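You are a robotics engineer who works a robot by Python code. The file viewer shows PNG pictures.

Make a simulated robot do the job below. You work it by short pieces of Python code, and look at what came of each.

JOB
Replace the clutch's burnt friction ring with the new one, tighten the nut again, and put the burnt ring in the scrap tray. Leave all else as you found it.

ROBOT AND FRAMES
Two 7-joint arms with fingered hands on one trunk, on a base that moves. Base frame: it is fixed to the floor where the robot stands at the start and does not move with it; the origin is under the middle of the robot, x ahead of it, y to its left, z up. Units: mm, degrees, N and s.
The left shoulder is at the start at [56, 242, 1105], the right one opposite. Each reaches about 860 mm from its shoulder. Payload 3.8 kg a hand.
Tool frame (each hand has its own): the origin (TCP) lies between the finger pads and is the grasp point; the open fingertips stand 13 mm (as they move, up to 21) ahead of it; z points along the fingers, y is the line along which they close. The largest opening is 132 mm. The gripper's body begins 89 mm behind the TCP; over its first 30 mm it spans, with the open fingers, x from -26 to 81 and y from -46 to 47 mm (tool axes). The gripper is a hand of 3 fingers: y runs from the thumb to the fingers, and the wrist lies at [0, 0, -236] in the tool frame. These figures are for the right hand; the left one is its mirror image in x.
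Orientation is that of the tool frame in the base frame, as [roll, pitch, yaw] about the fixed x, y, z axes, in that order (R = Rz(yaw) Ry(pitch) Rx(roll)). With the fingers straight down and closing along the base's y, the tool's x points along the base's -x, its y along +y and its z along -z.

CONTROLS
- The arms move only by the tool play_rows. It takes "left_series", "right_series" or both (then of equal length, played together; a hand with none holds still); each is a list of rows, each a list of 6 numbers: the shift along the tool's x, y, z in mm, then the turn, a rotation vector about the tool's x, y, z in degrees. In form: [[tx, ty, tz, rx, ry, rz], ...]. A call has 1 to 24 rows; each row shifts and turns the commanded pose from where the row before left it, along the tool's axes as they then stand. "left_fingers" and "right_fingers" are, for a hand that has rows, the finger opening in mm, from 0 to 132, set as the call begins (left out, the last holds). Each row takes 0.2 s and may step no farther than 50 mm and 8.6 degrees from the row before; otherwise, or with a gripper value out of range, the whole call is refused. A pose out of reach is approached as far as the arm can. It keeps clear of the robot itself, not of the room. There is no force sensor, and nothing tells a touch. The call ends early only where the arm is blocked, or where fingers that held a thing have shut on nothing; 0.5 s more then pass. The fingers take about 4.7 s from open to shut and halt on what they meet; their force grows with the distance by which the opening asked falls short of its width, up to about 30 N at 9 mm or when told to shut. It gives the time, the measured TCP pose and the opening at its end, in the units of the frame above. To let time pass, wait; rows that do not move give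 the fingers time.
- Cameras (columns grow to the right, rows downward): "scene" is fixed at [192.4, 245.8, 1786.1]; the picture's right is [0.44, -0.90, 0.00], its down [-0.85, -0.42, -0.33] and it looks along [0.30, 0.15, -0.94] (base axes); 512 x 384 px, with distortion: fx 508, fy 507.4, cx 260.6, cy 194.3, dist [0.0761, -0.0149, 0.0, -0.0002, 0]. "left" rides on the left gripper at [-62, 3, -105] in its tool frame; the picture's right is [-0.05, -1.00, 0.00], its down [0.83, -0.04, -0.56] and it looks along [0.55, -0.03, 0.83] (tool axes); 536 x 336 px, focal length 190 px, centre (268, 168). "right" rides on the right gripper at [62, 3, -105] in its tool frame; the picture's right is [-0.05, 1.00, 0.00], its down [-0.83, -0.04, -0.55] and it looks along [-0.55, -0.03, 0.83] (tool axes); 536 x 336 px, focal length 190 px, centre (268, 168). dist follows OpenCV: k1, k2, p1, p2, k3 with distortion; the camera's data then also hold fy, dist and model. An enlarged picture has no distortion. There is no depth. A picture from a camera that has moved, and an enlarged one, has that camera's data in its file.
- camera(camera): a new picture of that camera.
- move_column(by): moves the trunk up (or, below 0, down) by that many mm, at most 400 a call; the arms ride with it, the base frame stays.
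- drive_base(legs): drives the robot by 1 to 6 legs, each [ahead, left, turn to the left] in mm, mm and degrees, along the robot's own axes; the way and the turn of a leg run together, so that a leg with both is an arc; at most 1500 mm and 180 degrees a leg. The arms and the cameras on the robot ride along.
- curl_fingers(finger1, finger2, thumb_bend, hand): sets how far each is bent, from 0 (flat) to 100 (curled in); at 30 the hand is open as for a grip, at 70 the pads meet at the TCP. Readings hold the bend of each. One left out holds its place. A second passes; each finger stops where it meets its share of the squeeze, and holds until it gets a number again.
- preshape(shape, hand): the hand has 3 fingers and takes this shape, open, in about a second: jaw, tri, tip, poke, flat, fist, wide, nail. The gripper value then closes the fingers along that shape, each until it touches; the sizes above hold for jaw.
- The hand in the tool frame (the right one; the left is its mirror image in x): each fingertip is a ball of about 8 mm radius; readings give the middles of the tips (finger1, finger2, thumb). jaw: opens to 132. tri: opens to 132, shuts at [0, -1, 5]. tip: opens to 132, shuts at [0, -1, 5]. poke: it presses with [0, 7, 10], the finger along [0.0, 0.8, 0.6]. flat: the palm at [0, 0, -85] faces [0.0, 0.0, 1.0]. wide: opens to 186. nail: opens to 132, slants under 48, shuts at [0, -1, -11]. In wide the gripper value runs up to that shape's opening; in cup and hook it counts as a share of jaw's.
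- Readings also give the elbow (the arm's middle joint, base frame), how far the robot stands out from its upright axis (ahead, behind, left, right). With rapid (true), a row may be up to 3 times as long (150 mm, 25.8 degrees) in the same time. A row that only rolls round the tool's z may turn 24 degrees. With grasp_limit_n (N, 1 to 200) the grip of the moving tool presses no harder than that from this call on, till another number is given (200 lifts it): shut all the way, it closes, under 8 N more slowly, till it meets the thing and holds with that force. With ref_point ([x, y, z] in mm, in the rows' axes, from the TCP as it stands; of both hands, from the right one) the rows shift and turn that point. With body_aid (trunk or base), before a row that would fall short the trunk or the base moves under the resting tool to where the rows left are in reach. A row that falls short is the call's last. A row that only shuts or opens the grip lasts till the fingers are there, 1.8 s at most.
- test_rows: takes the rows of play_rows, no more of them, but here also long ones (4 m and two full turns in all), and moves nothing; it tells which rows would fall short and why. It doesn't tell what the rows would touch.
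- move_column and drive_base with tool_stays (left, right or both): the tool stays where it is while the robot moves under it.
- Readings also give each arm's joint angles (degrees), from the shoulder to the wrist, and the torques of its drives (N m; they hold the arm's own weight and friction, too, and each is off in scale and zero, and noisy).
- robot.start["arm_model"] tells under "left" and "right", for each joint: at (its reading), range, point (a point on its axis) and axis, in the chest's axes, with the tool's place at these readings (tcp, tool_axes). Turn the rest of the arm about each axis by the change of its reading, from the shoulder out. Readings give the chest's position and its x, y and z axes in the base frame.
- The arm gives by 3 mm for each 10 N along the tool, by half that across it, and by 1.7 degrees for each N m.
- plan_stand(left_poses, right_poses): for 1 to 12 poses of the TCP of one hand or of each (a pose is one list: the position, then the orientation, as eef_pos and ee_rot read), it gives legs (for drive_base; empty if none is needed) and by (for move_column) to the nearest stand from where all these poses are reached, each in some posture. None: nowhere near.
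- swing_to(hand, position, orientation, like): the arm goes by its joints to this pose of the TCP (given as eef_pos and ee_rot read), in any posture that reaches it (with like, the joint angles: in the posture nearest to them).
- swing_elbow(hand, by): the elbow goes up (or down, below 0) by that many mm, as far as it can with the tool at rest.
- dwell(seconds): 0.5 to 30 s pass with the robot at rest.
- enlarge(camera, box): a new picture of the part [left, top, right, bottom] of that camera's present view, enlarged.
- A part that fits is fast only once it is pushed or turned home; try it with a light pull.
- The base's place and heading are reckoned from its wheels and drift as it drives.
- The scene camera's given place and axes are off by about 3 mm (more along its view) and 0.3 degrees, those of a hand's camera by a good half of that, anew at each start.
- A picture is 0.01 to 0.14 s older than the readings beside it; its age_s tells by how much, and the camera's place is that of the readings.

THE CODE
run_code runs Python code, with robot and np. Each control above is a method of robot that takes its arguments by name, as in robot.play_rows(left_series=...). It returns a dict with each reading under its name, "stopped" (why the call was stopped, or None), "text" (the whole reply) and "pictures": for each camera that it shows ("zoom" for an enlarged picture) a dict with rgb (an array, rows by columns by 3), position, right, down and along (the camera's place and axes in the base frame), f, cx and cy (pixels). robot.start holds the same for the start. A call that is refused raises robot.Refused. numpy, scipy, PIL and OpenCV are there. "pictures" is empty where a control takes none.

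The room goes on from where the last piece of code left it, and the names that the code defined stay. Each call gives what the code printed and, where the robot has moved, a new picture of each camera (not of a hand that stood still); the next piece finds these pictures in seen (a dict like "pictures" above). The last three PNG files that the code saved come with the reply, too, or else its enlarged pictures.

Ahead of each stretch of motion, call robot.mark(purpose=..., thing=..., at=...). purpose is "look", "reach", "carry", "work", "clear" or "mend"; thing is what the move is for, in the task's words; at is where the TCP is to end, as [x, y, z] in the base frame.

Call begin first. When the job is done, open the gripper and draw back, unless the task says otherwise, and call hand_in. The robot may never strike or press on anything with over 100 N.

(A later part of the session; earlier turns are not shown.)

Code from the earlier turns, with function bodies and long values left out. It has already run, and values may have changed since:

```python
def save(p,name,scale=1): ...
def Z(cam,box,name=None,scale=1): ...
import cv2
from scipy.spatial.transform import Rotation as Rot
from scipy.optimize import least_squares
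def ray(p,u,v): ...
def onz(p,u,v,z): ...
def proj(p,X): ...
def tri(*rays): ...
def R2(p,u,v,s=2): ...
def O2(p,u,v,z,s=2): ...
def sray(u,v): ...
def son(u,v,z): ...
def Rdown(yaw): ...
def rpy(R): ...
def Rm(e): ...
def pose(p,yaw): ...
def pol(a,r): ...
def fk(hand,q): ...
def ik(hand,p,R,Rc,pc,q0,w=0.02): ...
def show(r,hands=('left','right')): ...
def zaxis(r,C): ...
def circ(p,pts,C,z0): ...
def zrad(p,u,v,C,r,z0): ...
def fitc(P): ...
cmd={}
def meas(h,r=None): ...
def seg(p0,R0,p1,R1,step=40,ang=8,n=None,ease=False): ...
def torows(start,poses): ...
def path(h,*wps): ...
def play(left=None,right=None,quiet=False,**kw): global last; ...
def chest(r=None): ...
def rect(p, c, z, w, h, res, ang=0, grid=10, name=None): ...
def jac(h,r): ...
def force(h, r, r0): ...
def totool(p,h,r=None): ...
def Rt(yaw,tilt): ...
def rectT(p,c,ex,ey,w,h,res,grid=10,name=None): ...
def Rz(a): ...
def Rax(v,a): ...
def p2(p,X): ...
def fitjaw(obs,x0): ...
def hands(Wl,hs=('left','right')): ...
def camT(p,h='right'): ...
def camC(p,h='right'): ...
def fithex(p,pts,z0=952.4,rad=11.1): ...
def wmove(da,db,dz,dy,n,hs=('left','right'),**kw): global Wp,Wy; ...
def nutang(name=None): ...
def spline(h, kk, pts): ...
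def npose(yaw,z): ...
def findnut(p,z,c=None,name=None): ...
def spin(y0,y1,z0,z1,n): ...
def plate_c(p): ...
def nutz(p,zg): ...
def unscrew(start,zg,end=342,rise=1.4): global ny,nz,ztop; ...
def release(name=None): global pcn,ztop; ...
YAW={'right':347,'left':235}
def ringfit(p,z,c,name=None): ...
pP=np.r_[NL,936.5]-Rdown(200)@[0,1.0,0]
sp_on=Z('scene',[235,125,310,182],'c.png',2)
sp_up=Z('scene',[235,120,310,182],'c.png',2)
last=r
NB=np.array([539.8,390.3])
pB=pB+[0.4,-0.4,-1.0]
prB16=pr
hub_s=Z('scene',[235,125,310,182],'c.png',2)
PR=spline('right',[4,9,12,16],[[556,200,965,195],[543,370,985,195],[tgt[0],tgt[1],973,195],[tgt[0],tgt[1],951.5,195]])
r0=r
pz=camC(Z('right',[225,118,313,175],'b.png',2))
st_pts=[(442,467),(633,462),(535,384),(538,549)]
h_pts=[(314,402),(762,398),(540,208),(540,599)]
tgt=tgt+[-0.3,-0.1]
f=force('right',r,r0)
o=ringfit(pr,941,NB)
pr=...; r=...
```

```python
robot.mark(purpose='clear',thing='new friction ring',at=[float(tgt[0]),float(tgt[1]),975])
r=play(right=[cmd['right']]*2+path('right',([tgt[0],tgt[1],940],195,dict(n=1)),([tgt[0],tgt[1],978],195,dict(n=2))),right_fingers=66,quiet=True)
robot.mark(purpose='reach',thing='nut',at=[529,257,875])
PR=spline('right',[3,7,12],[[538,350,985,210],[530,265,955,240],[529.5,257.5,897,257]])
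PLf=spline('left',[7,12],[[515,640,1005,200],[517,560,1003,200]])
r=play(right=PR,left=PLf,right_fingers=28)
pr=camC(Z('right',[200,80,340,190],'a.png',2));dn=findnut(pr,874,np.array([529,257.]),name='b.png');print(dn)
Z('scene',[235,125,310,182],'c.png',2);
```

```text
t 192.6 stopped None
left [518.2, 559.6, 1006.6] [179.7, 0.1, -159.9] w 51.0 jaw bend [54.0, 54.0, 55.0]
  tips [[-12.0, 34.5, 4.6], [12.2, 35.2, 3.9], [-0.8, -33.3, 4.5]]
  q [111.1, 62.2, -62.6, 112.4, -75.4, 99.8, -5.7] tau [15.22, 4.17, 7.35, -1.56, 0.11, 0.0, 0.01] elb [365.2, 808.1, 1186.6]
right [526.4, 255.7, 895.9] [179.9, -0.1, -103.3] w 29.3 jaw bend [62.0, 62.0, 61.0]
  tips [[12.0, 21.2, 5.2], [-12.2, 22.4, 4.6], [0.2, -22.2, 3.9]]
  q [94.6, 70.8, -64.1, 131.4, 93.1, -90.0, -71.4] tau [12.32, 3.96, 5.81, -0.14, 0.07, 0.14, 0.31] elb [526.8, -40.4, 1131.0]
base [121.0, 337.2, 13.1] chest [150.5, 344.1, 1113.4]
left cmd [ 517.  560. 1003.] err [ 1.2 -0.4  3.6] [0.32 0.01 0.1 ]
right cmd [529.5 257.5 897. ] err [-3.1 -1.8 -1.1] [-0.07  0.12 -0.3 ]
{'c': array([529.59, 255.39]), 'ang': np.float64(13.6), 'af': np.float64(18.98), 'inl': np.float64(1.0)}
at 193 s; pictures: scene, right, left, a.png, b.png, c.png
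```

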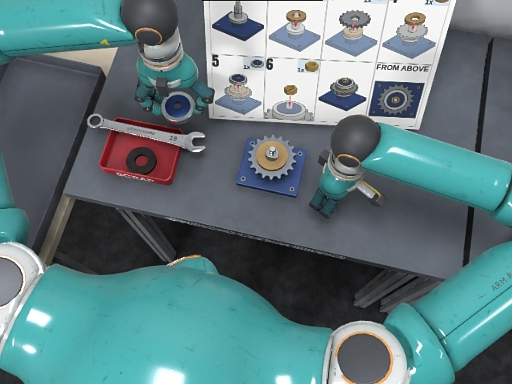

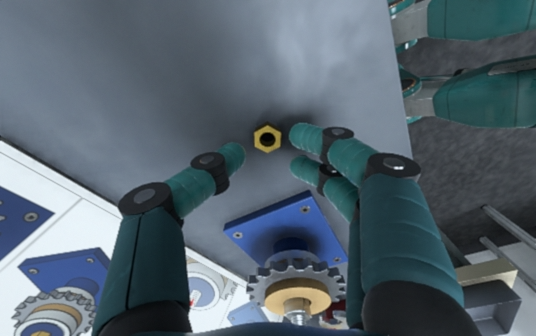

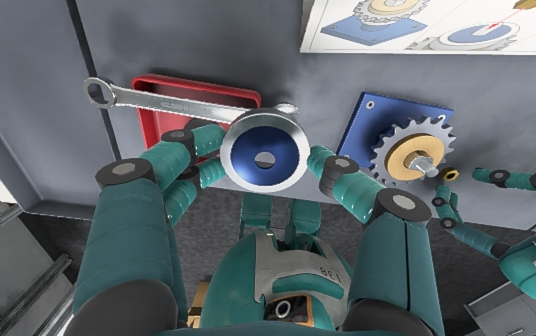

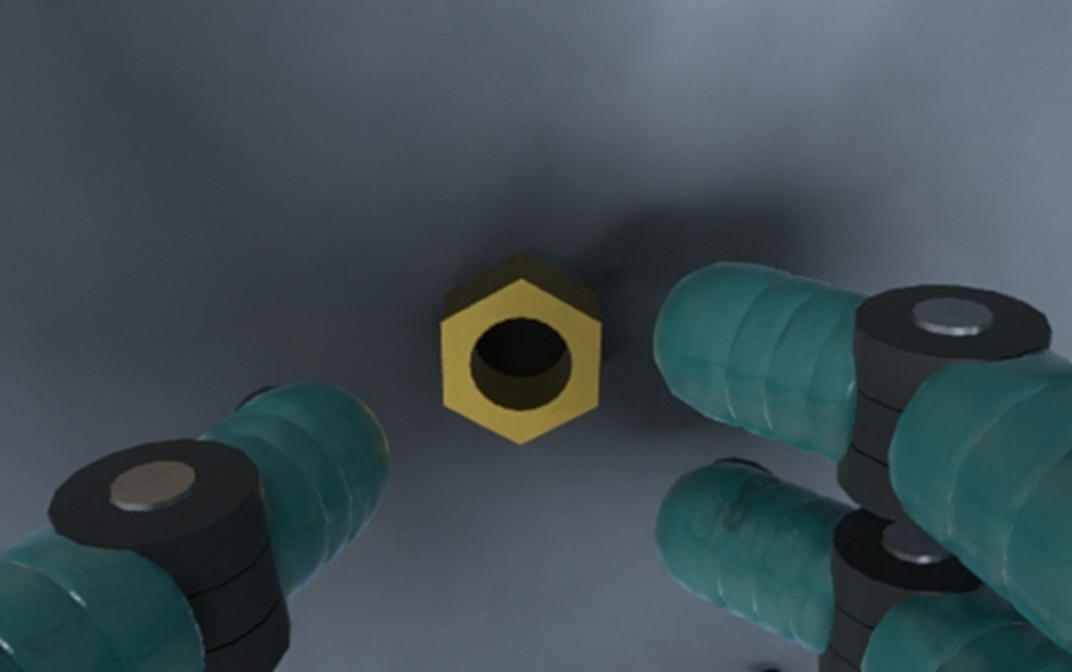

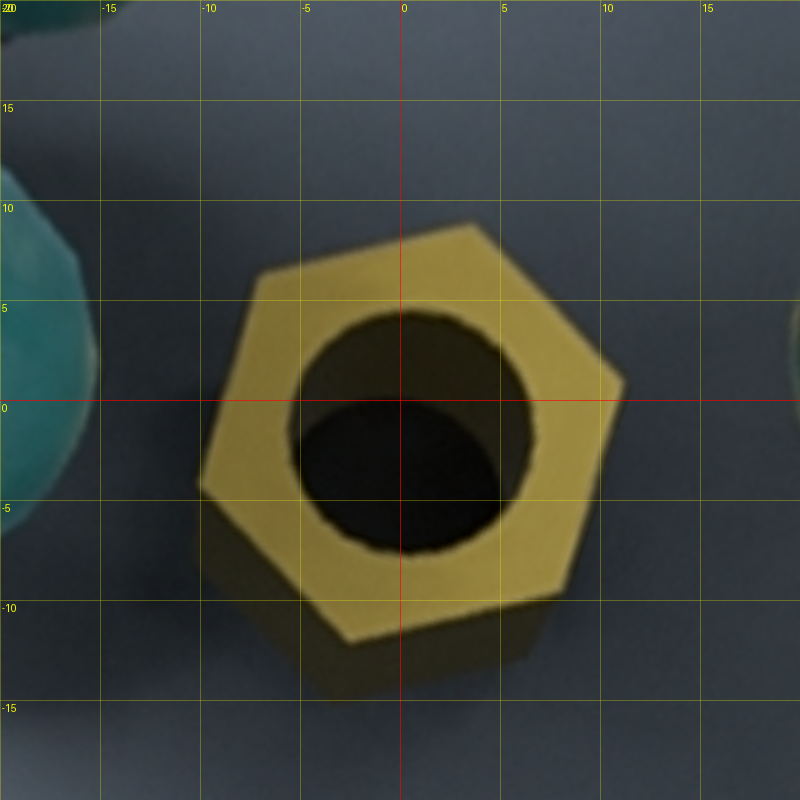

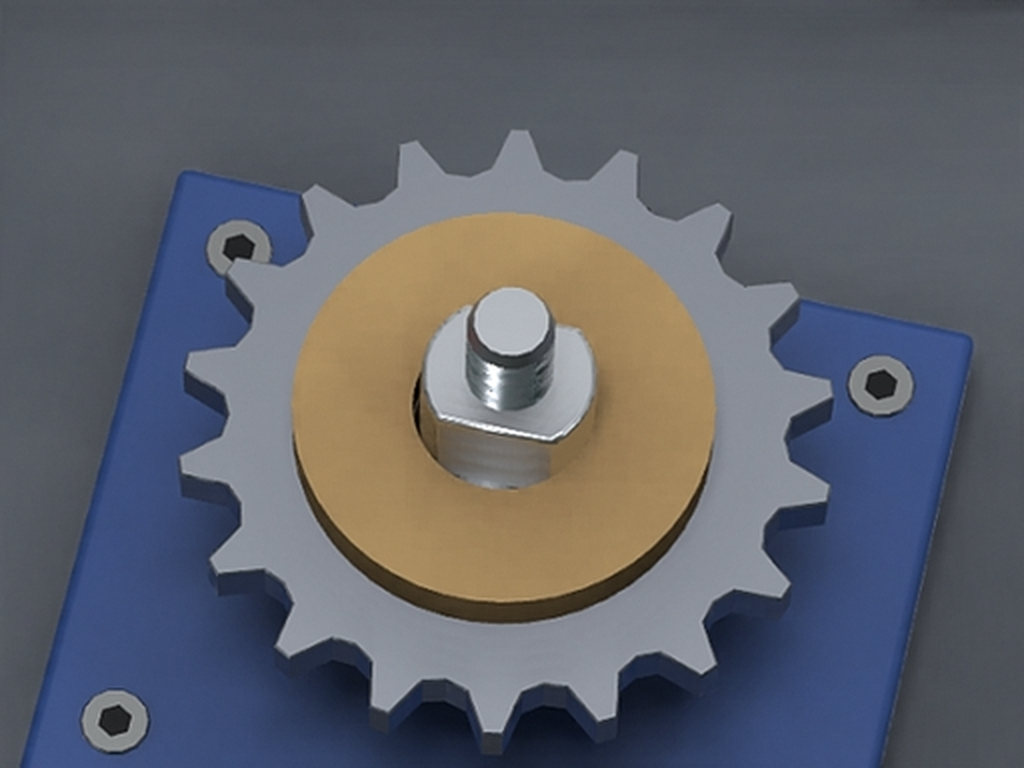

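```python
pK=np.r_[dn['c'],874.7]-Rdown(253.7)@[0.9,1.5,0];r0=last
r=play(right=path('right',(pK+[0,0,7],253.7,dict(n=2)),(pK,253.7,dict(n=2))),quiet=True);print(force('right',r,r0))
r=play(right=[cmd['right']],right_fingers=0,grasp_limit_n=6);YAW['right']=253.7
Z('right',[200,100,340,200],'a.png',2)
if 11<r['right_width']<19:
    robot.mark(purpose='carry',thing='pressure plate',at=[float(v) for v in pP])
    PR=spline('right',[2,7,14],[[pK[0],pK[1],889,253.7],[530,185,925,285],[530,180,930,335]])
    PLf=spline('left',[4,12,16],[[519,540,1002,200],[pP[0],pP[1]+3,985,200],[pP[0],pP[1],967.5,200]])
    r=play(right=PR,left=PLf)
    pl3=camC(Z('left',[180,30,360,210],'b.png',2),'left');sp3=Z('scene',[235,120,310,182],'c.png',2)
    Z('right',[200,100,340,200],'a.png',2)
```

```text
[ 0.62  0.35 -2.9 ]
t 195.4 stopped None
right [528.2, 254.0, 874.7] [-180.0, -0.2, -106.4] w 10.8 jaw bend [67.0, 66.0, 66.0]
  tips [[11.8, 11.8, 5.7], [-12.3, 13.8, 6.3], [0.2, -14.4, 4.1]]
  q [92.1, 70.4, -65.6, 131.1, 89.6, -88.4, -68.8] tau [11.24, 3.81, 5.23, -0.45, 0.04, 0.17, 0.14] elb [525.8, -46.0, 1120.4]
base [121.0, 337.2, 13.1] chest [150.5, 344.1, 1113.4]
right cmd [531.29 255.83 874.7 ] err [-3.09 -1.83  0.  ] [-0.19  0.06 -0.1 ]
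at 195 s; pictures: scene, right, a.png
```

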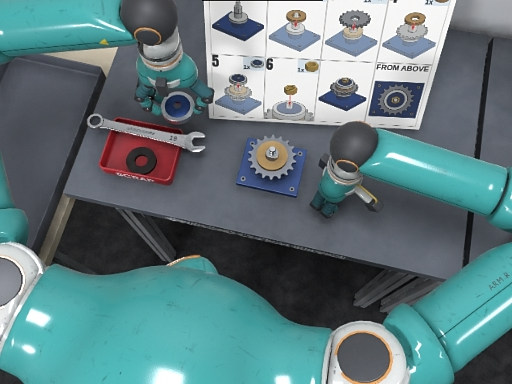

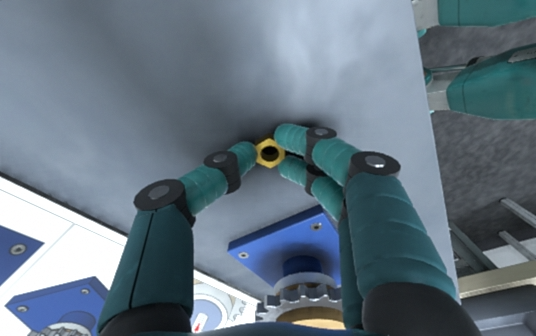

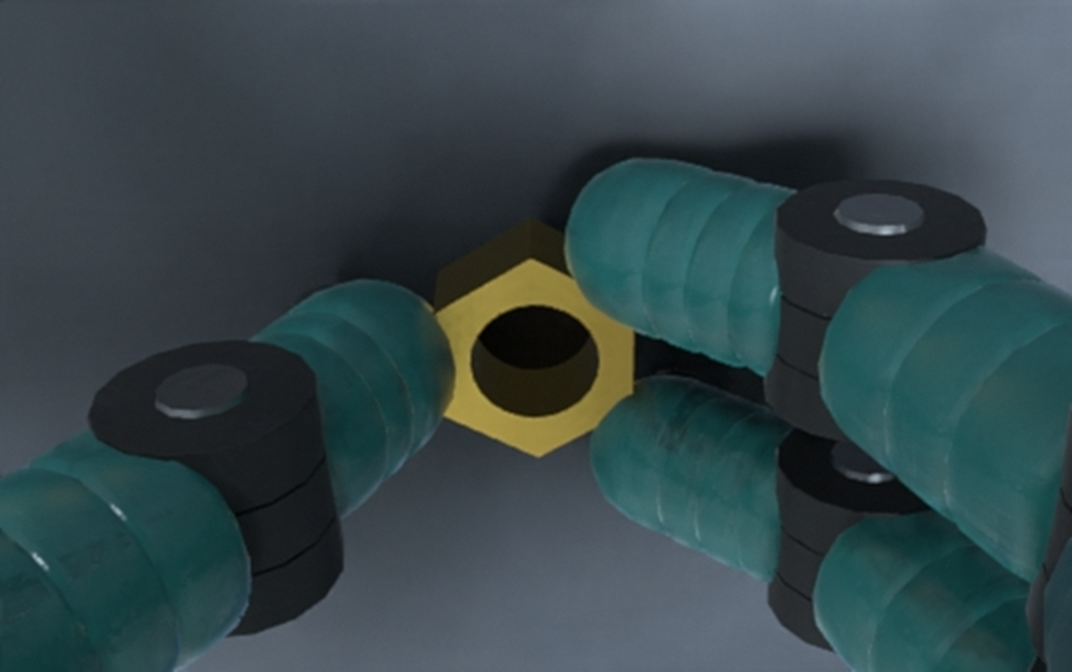

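```python
robot.mark(purpose='carry',thing='pressure plate',at=[float(v) for v in pP])
PR=spline('right',[2,7,14],[[pK[0],pK[1],887,253.7],[532,190,905,285],[532,185,905,335]])
PLf=spline('left',[4,12,16],[[519,540,1002,200],[pP[0],pP[1]+3,985,200],[pP[0],pP[1],967.5,200]])
r=play(right=PR,left=PLf)
pl3=camC(Z('left',[180,30,360,210],'b.png',2),'left');sp3=Z('scene',[235,120,310,182],'c.png',2)
Z('right',[200,100,340,200],'a.png',2);
```

```text
t 199.0 stopped None
left [539.8, 387.6, 968.2] [179.8, 0.1, -159.9] w 51.0 jaw bend [54.0, 54.0, 55.0]
  tips [[-12.0, 34.5, 4.6], [12.2, 35.2, 3.9], [-0.8, -33.3, 4.5]]
  q [116.3, 33.3, -68.9, 98.2, -81.7, 95.6, 8.0] tau [16.84, 4.51, 7.39, -0.45, -0.01, 0.0, 0.03] elb [449.8, 672.8, 1175.6]
right [529.9, 183.7, 904.3] [180.0, 0.0, -25.2] w 11.1 jaw bend [67.0, 66.0, 66.0]
  tips [[11.8, 11.8, 5.7], [-12.3, 13.8, 6.3], [0.2, -14.4, 4.1]]
  q [87.8, 86.1, -59.3, 135.5, 95.9, -86.9, -160.7] tau [8.5, 5.1, 4.99, -1.08, -0.01, 0.17, 0.23] elb [471.0, -107.9, 1153.3]
base [121.0, 337.2, 13.1] chest [149.5, 344.0, 1115.6]
left cmd [539.29 386.51 967.5 ] err [0.51 1.09 0.7 ] [ 0.22 -0.03  0.1 ]
right cmd [532. 185. 905.] err [-2.1 -1.3 -0.7] [-0.   0.  -0.2]
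at 199 s; pictures: scene, right, left, b.png, c.png, a.png
```

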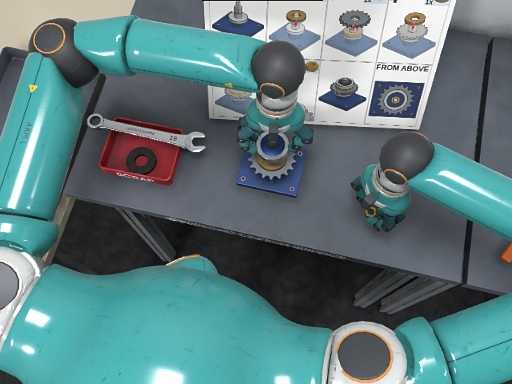

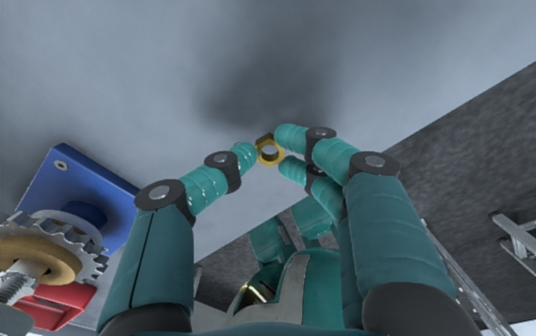

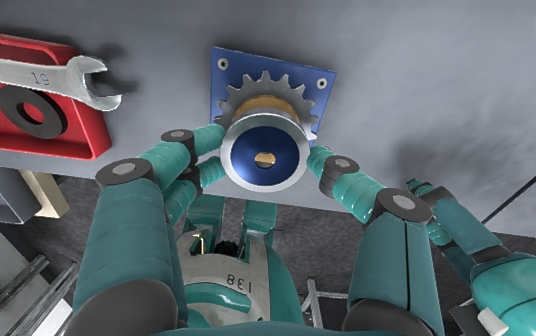

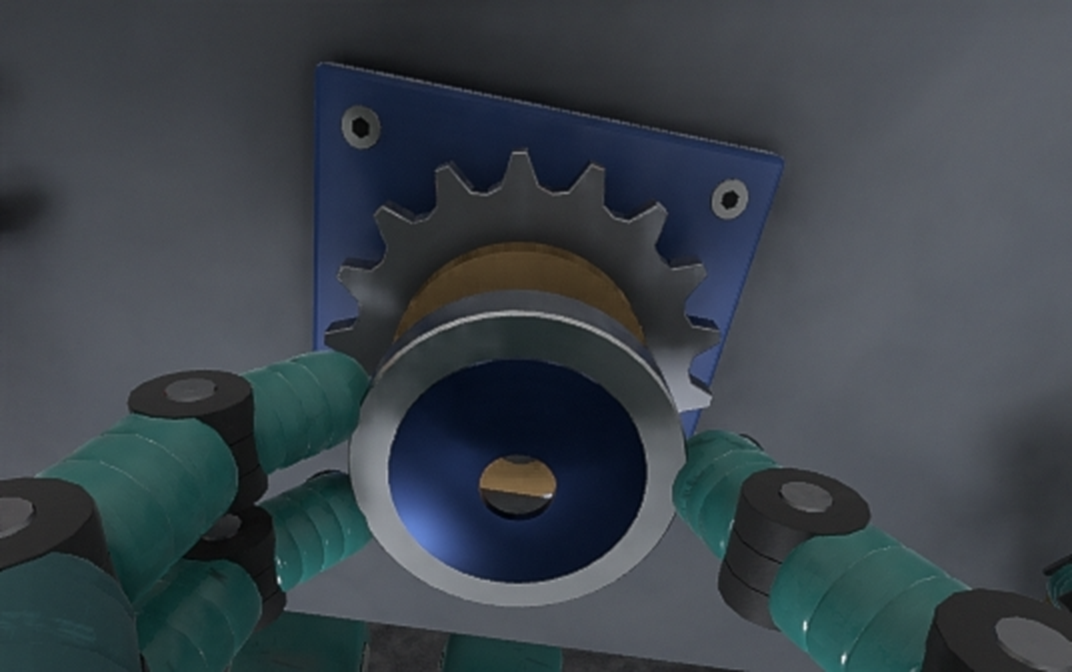

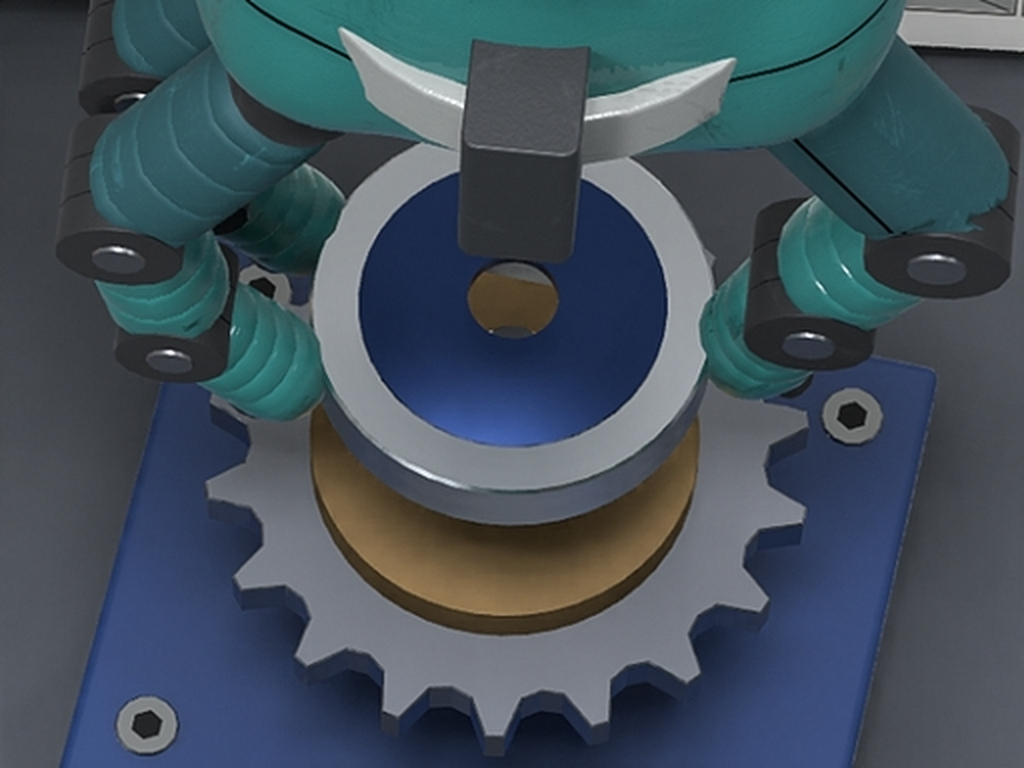

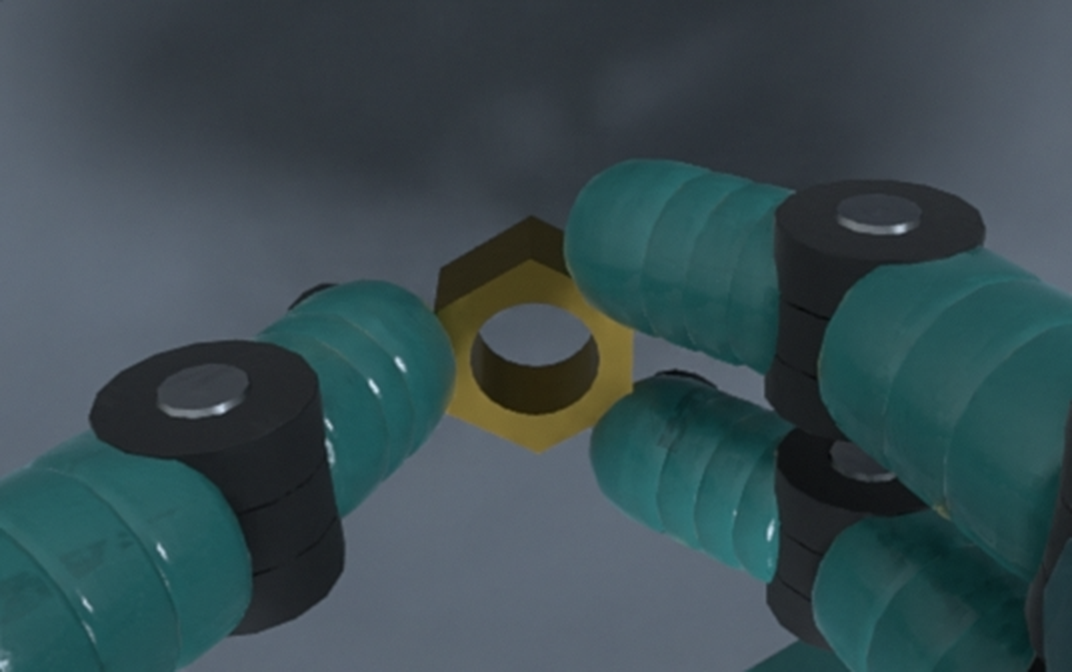

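```python
def bluec(p,z,c,angs):
    im=rect(p,c,z,70,70,0.1,0,grid=0).astype(float);g=cv2.GaussianBlur(im[...,0],(0,0),1.0).astype(np.float32);P=[]
    for a in angs:
        rr_=np.arange(18.5,25.5,0.03);X=np.outer(rr_,pol(a,1));v=cv2.remap(g,(350+X[:,0]/0.1).astype(np.float32)[None],(350-X[:,1]/0.1).astype(np.float32)[None],1)[0]
        P.append(X[np.argmax(np.convolve(np.gradient(v),np.ones(7),'same'))])
    P=np.array(P);s=least_squares(lambda x:np.linalg.norm(P-x[:2],axis=1)-x[2],[0,0,22],loss='cauchy',f_scale=0.1);return s.x
an=np.arange(60,350,5)
ax=O2(hub_s,511,321.5,955)[:2];print(ax)
print('on',bluec(sp_on,940.5,ax,an),'up',bluec(sp_up,971.5,ax,an));b=bluec(sp3,971.5,ax,an);print('now',b)
pP2=pP-np.r_[b[:2],0];r0=last
r=play(left=path('left',(pP2+[0,0,27],200,dict(n=1)),(pP2+[0,0,15.5],200,dict(n=3))));print(force('left',r,r0))
sp4=Z('scene',[235,125,310,182],'c.png',2);print(bluec(sp4,956,ax,an))
pl4=camC(Z('left',[220,130,310,187],'b.png',2),'left')
```

```text
[540.11 394.33]
on [ 0.47 -0.06 22.01] up [ 0.71 -0.34 22.05]
now [ 0.59  0.48 22.03]
t 200.2 stopped None
left [541.7, 386.4, 953.3] [179.8, 0.1, -159.9] w 51.0 jaw bend [54.0, 54.0, 55.0]
  tips [[-12.0, 34.5, 4.6], [12.2, 35.2, 3.9], [-0.8, -33.3, 4.5]]
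  q [115.0, 32.9, -69.9, 98.9, -83.1, 94.5, 8.4] tau [16.92, 4.53, 7.5, -0.74, 0.01, -0.05, -0.02] elb [449.3, 670.6, 1165.0]
base [121.0, 337.2, 13.1] chest [149.5, 344.0, 1115.6]
left cmd [538.7  386.03 952.  ] err [3.   0.37 1.3 ] [ 0.22 -0.03  0.1 ]
[ 0.08 -0.18  0.25]
[-0.3  -0.82 22.03]
at 200 s; pictures: scene, left, c.png, b.png
```

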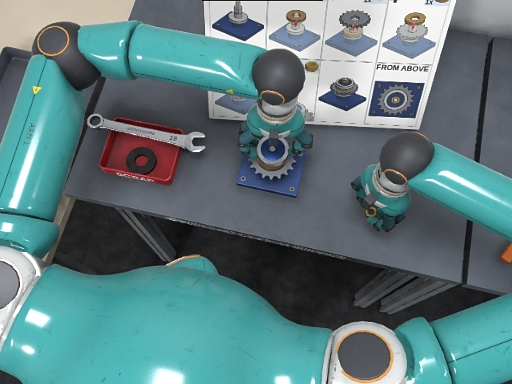

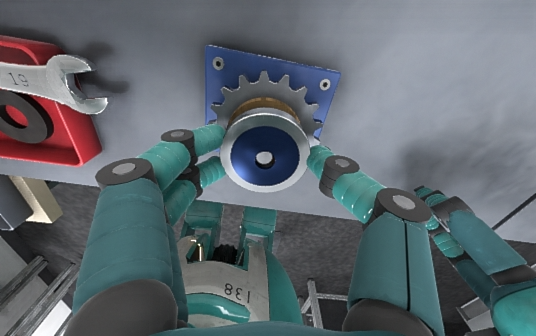

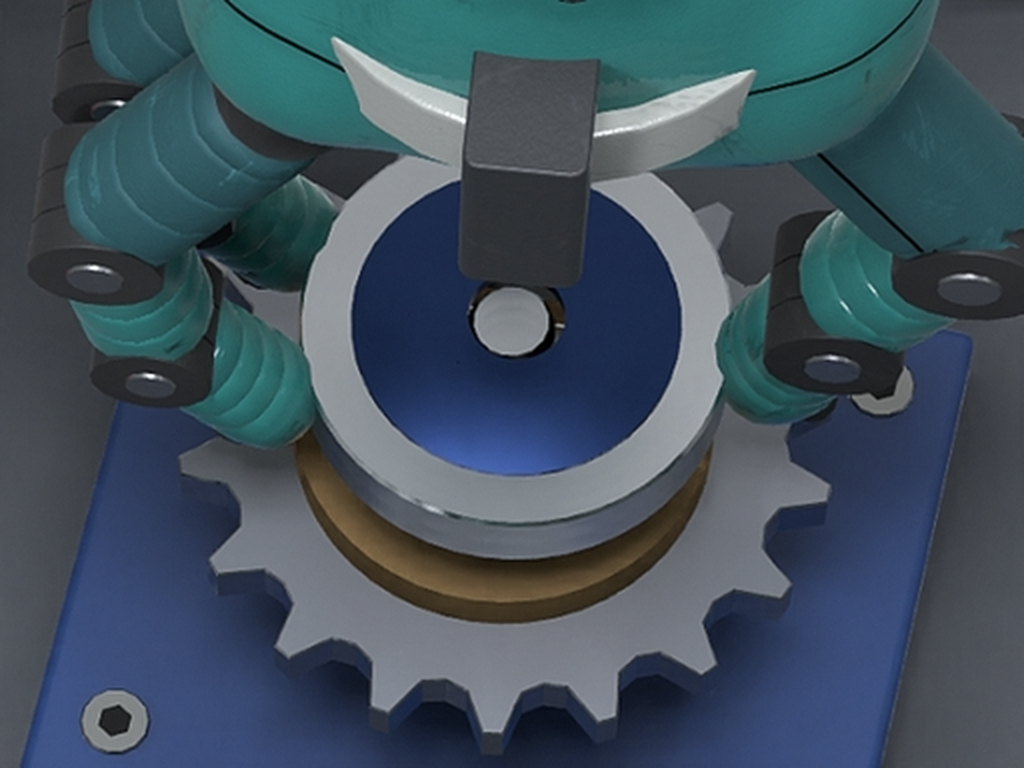

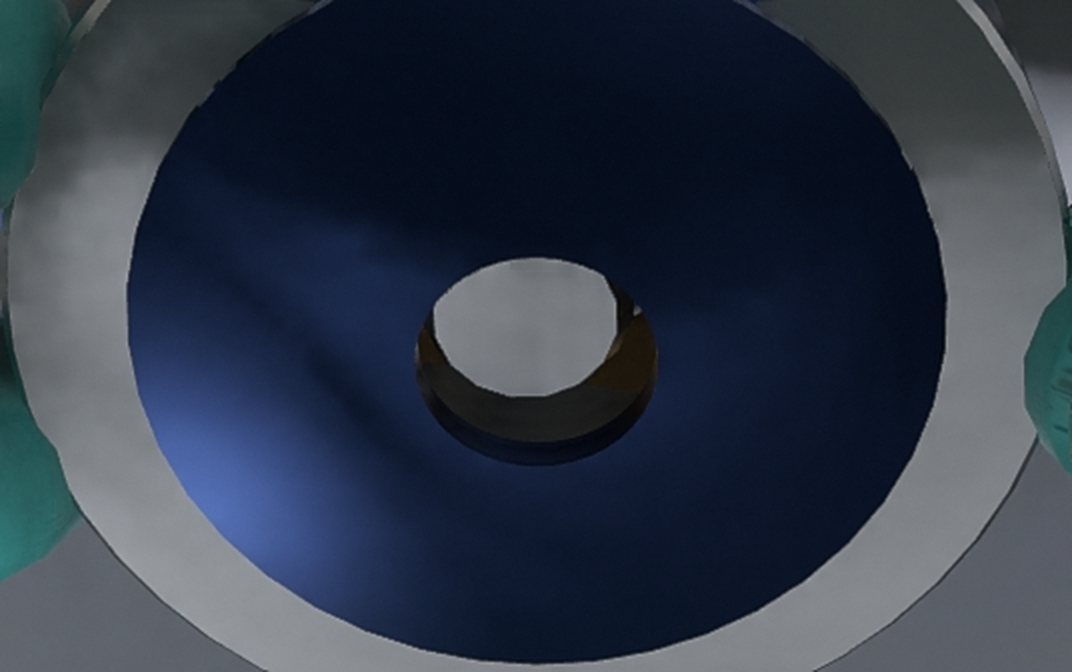

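```python
pP2=pP2+[0.85,0.8,0]
r=play(left=path('left',(pP2+[0,0,15.2],200,dict(n=1)),(pP2+[0,0,10.5],200,dict(n=2))));print(force('left',r,r0))
sp4=Z('scene',[235,125,310,182],'c.png',2);print(bluec(sp4,951,ax,an))
pl4=camC(Z('left',[220,130,310,187],'b.png',2),'left')
```

```text
t 201.2 stopped None
left [540.6, 386.2, 948.4] [179.8, 0.1, -159.9] w 51.0 jaw bend [54.0, 54.0, 55.0]
  tips [[-12.0, 34.5, 4.6], [12.2, 35.2, 3.9], [-0.8, -33.3, 4.5]]
  q [114.5, 32.9, -70.2, 99.0, -83.6, 94.1, 8.3] tau [17.28, 4.04, 7.64, -0.68, 0.06, 0.12, -0.02] elb [452.2, 671.5, 1162.5]
base [121.0, 337.2, 13.1] chest [149.6, 344.0, 1115.6]
left cmd [539.55 386.83 947.  ] err [ 1.05 -0.63  1.4 ] [ 0.22 -0.03  0.1 ]
[-0.36  0.29  1.01]
[ 0.51  0.42 22.  ]
at 201 s; pictures: scene, left, c.png, b.png
```

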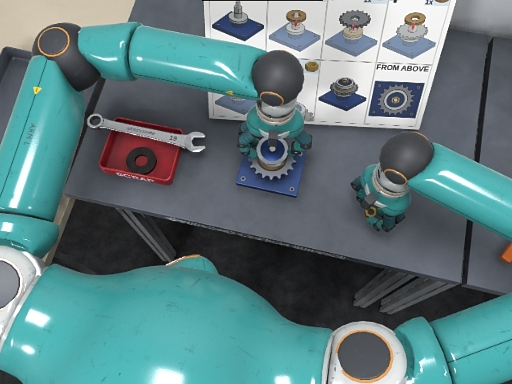

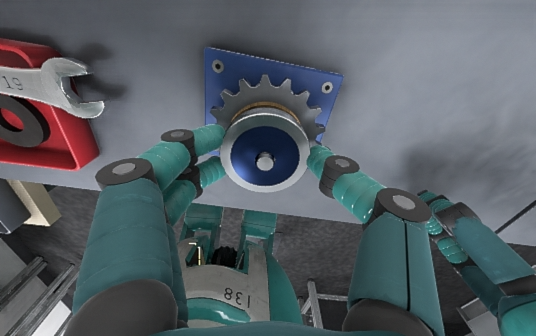

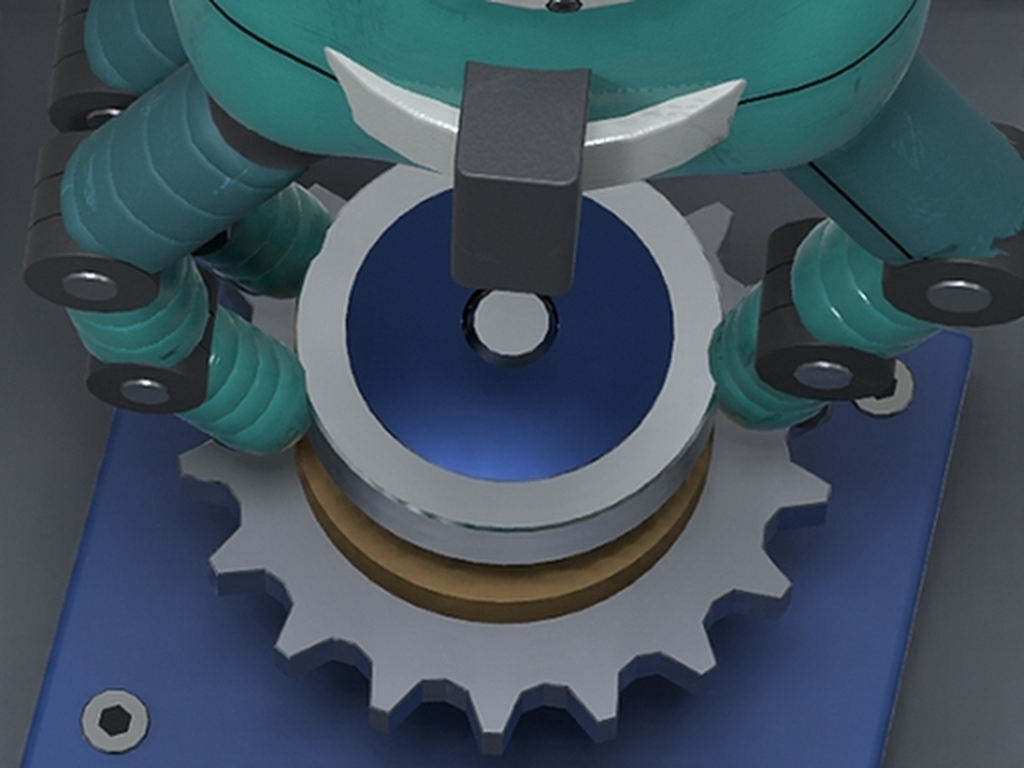

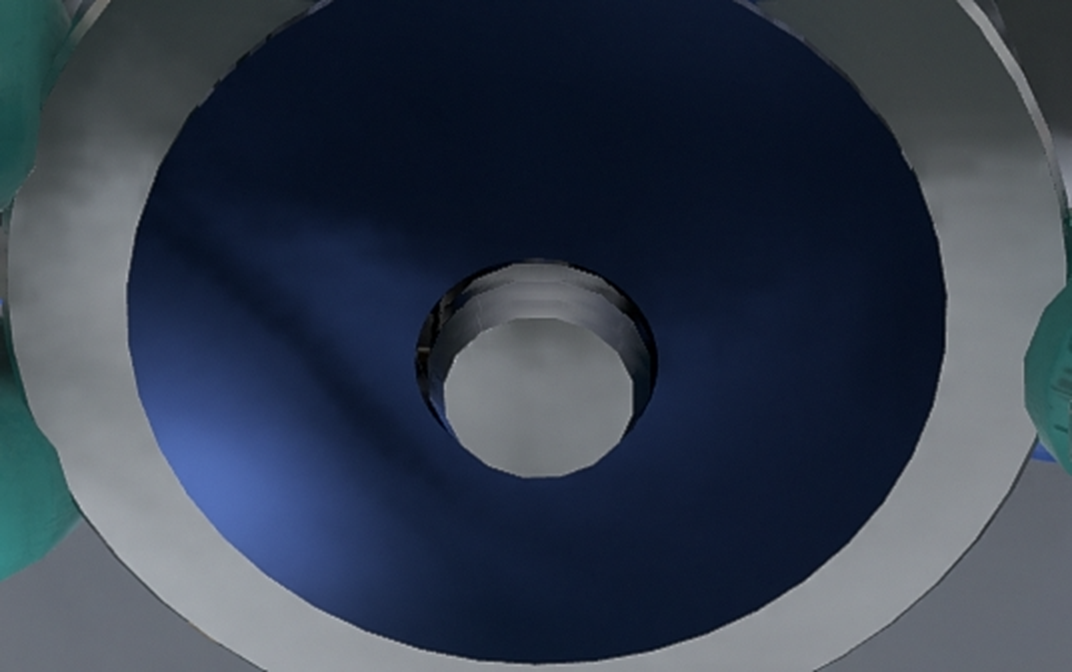

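```python
r=play(left=path('left',(pP2+[0,0,6],200,dict(n=3))),quiet=True);f=force('left',r,r0);print(f)
if f[2]>-3:
    r=play(left=path('left',(pP2+[0,0,-1.3],200,dict(n=3))));print(force('left',r,r0))
sp4=Z('scene',[235,125,310,182],'c.png',2);print(bluec(sp4,940.5,ax,an))
pl4=camC(Z('left',[180,80,360,210],'b.png',2),'left')
Z('right',[200,100,340,200],'a.png',2);
```

```text
[ 1.19 -0.14  0.01]
t 203.0 stopped None
left [540.8, 387.4, 939.3] [179.8, 0.1, -159.9] w 51.0 jaw bend [54.0, 54.0, 55.0]
  tips [[-12.0, 34.5, 4.6], [12.2, 35.2, 3.9], [-0.8, -33.3, 4.5]]
  q [113.5, 32.7, -70.9, 99.2, -84.7, 93.3, 8.3] tau [15.92, 5.35, 6.66, -1.13, -0.53, -0.04, -0.04] elb [449.0, 672.1, 1158.5]
base [121.0, 337.2, 13.1] chest [149.1, 343.9, 1115.6]
left cmd [539.55 386.83 935.2 ] err [1.25 0.57 4.1 ] [ 0.22 -0.03  0.1 ]
[ 2.29  0.41 -2.5 ]
[ 0.46 -0.02 22.01]
at 203 s; pictures: scene, left, c.png, b.png, a.png
```

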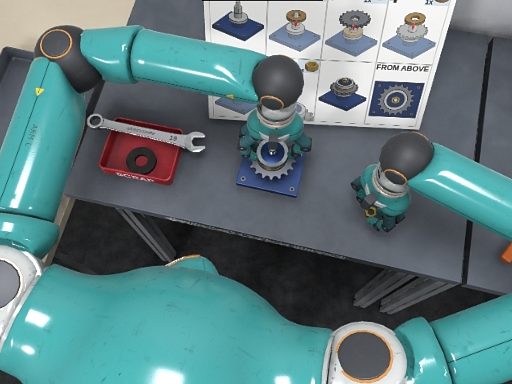

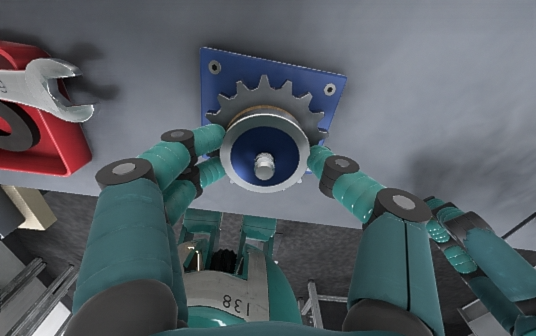

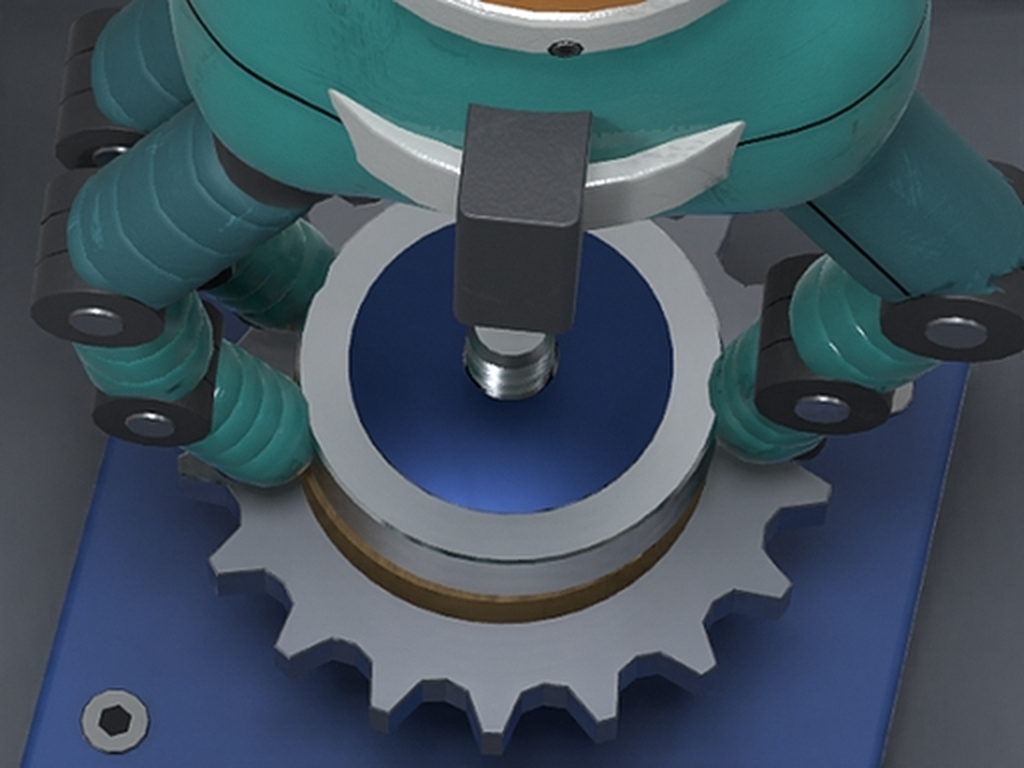

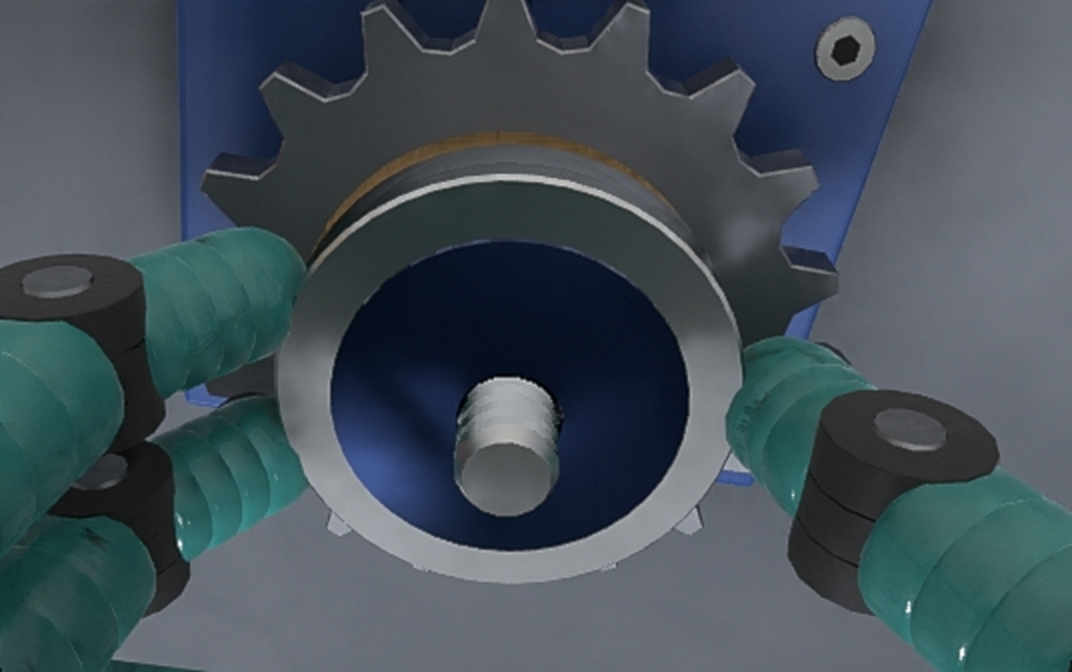

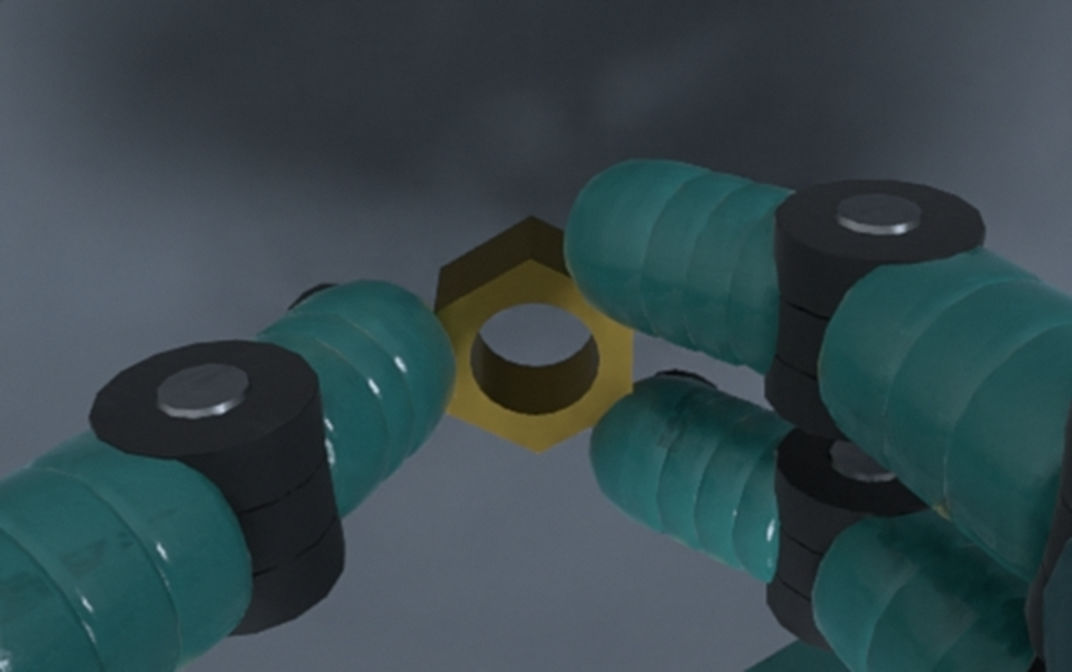

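```python
pn=camT(Z('right',[200,100,340,200]))
NM={'c0':(11.05,0,0),'c3':(-11.05,0,0),'c0b':(11.05,0,10.8),'c5b':(5.52,-9.57,10.8),'hn':(6.15,0,0),'hf':(-6.15,0,0),'hfb':(-6.15,0,10.8),'hl':(0,-6.15,0),'hr':(0,6.15,0)}
def fitn(obs):
    def f(x):
        R=Rot.from_rotvec(x[3:],degrees=True).as_matrix();out=[]
        for k,uv in obs.items():
            e=p2(pn,x[:3]+R@NM[k])-uv
            out+= [e[1]] if k in('hn','hf','hfb') else [e[0]] if k in ('hl','hr') else list(e)
        return out
    s=least_squares(f,[1,1.5,1,0,0,0]);return s.x,np.abs(s.fun).max()
print('table',fitn({'c0':(531,258),'c3':(538,457),'c0b':(531,218),'c5b':(438,270),'hn':(535,305),'hf':(535,417),'hfb':(535,370),'hl':(470,360),'hr':(600,360)}))
xn,e=fitn({'c0':(531,259),'c3':(538,453),'c0b':(532,215),'c5b':(440,267),'hn':(535,303),'hf':(535,414),'hfb':(535,366),'hl':(470,358),'hr':(600,358)});print('now',xn,e)
nb=xn[:3]+Rot.from_rotvec(xn[3:],degrees=True).apply([0,0,10.8]);print(nb)
robot.mark(purpose='clear',thing='pressure plate',at=[float(pP2[0]),float(pP2[1]),978])
r=play(left=[cmd['left']]*3+path('left',(pP2+[0,0,10],200,dict(n=1)),(pP2+[0,0,42],200,dict(n=2))),left_fingers=68,quiet=True)
robot.mark(purpose='carry',thing='nut',at=[542,390,958])
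pS=np.r_[543.2,389.6,0]-Rdown(342)@[nb[0],nb[1],0];print(pS)
PLf=spline('left',[4,12,15],[[520,480,995,212],[466,715,985,250],[464,728,960,253]])
PR=spline('right',[3,7,13,17],[[532,188,935,336],[535,250,985,338],[pS[0],pS[1]-3,988,342],[pS[0],pS[1],970,342]])
r=play(left=PLf,right=PR,left_fingers=40)
pr=camC(Z('right',[200,90,340,190],'a.png',2));print(plate_c(pr))
sn=Z('scene',[235,125,310,182],'c.png',2)
```

```text
table (array([ 0.39,  0.99,  4.48,  0.51, -2.72,  1.22]), np.float64(2.6559753747495733))
now [ 0.12  0.98  5.34 -0.22 -1.37  1.12] 3.0206602366678226
[-0.14  1.02 16.14]
[543.65 390.53   0.  ]
t 209.4 stopped None
left [465.8, 728.4, 964.8] [-179.9, 0.2, -107.1] w 41.0 jaw bend [58.0, 58.0, 58.0]
  tips [[-11.8, 28.6, 5.9], [12.4, 27.7, 5.2], [0.2, -28.1, 3.5]]
  q [98.9, 92.5, -64.9, 119.7, -76.1, 90.6, 21.7] tau [10.29, 4.62, 6.57, -1.22, 0.06, 0.02, 0.01] elb [217.1, 892.0, 1192.1]
right [540.7, 390.1, 971.8] [179.9, -0.2, -18.4] w 11.4 jaw bend [67.0, 66.0, 66.0]
  tips [[10.9, 12.8, 5.0], [-12.2, 14.1, 4.8], [0.2, -14.4, 4.1]]
  q [110.2, 47.7, -64.3, 110.4, 99.1, -98.1, -150.7] tau [14.5, 3.17, 6.35, -0.84, -0.02, 0.16, 0.24] elb [566.5, 94.6, 1161.7]
base [121.0, 337.2, 13.1] chest [150.3, 344.1, 1114.5]
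left cmd [464. 728. 960.] err [1.8 0.4 4.8] [ 0.16 -0.15 -0.1 ]
right cmd [543.65 390.53 970.  ] err [-2.95 -0.43  1.8 ] [-0.16 -0.16 -0.4 ]
(array([542.79, 389.88]), np.float64(23.374225649037555))
at 209 s; pictures: scene, right, left, a.png, c.png
```

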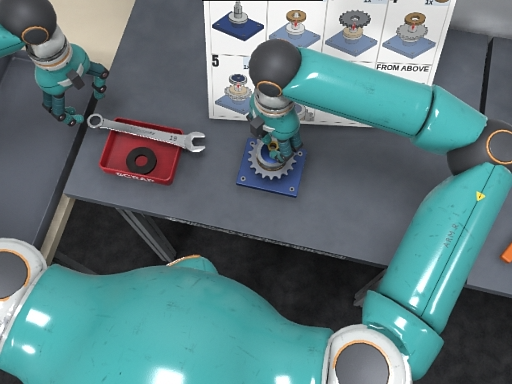

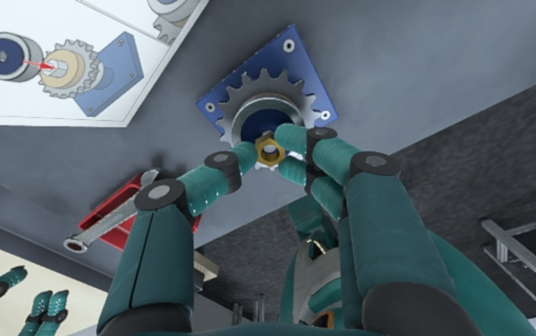

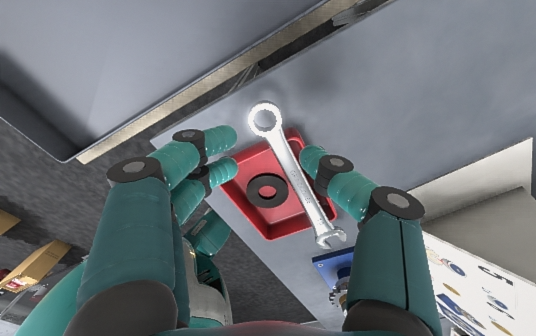

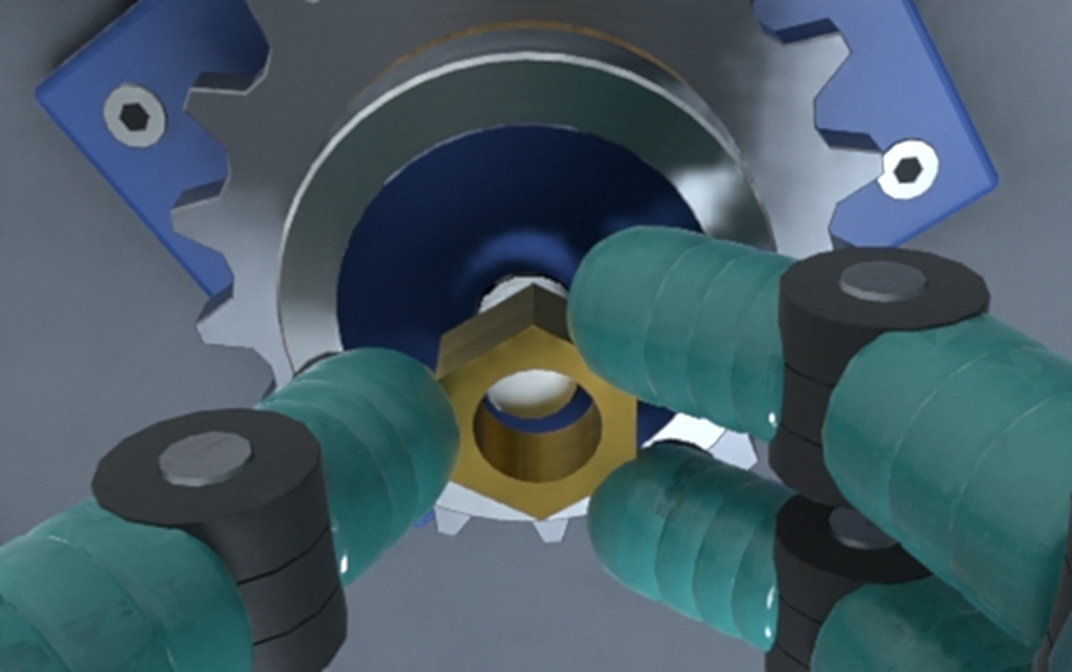

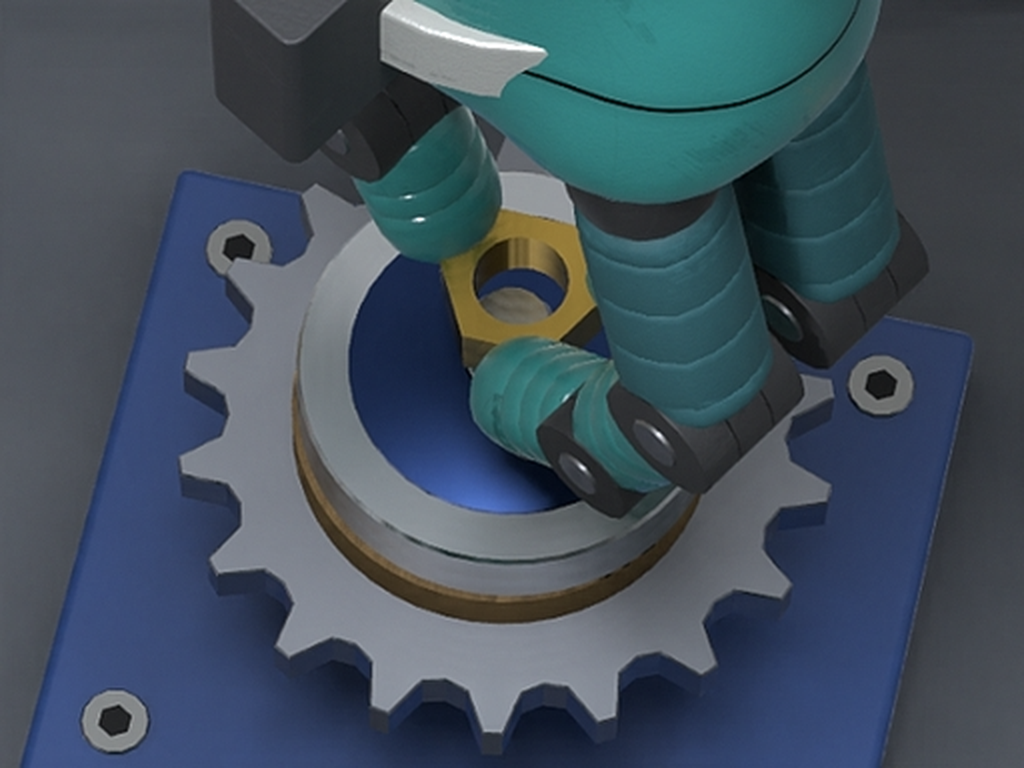

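```python
pz=camC(Z('right',[240,128,300,168],'a.png',2))
sz=Z('scene',[262,140,286,158],'c.png',2)
print(pz['f'],sz['f'])
print('stud scene',p2(sz,np.r_[ax,955]))
```

```text
1594.3 8115.6
stud scene [462.01 378.21]
at 209 s; pictures: a.png, c.png
```

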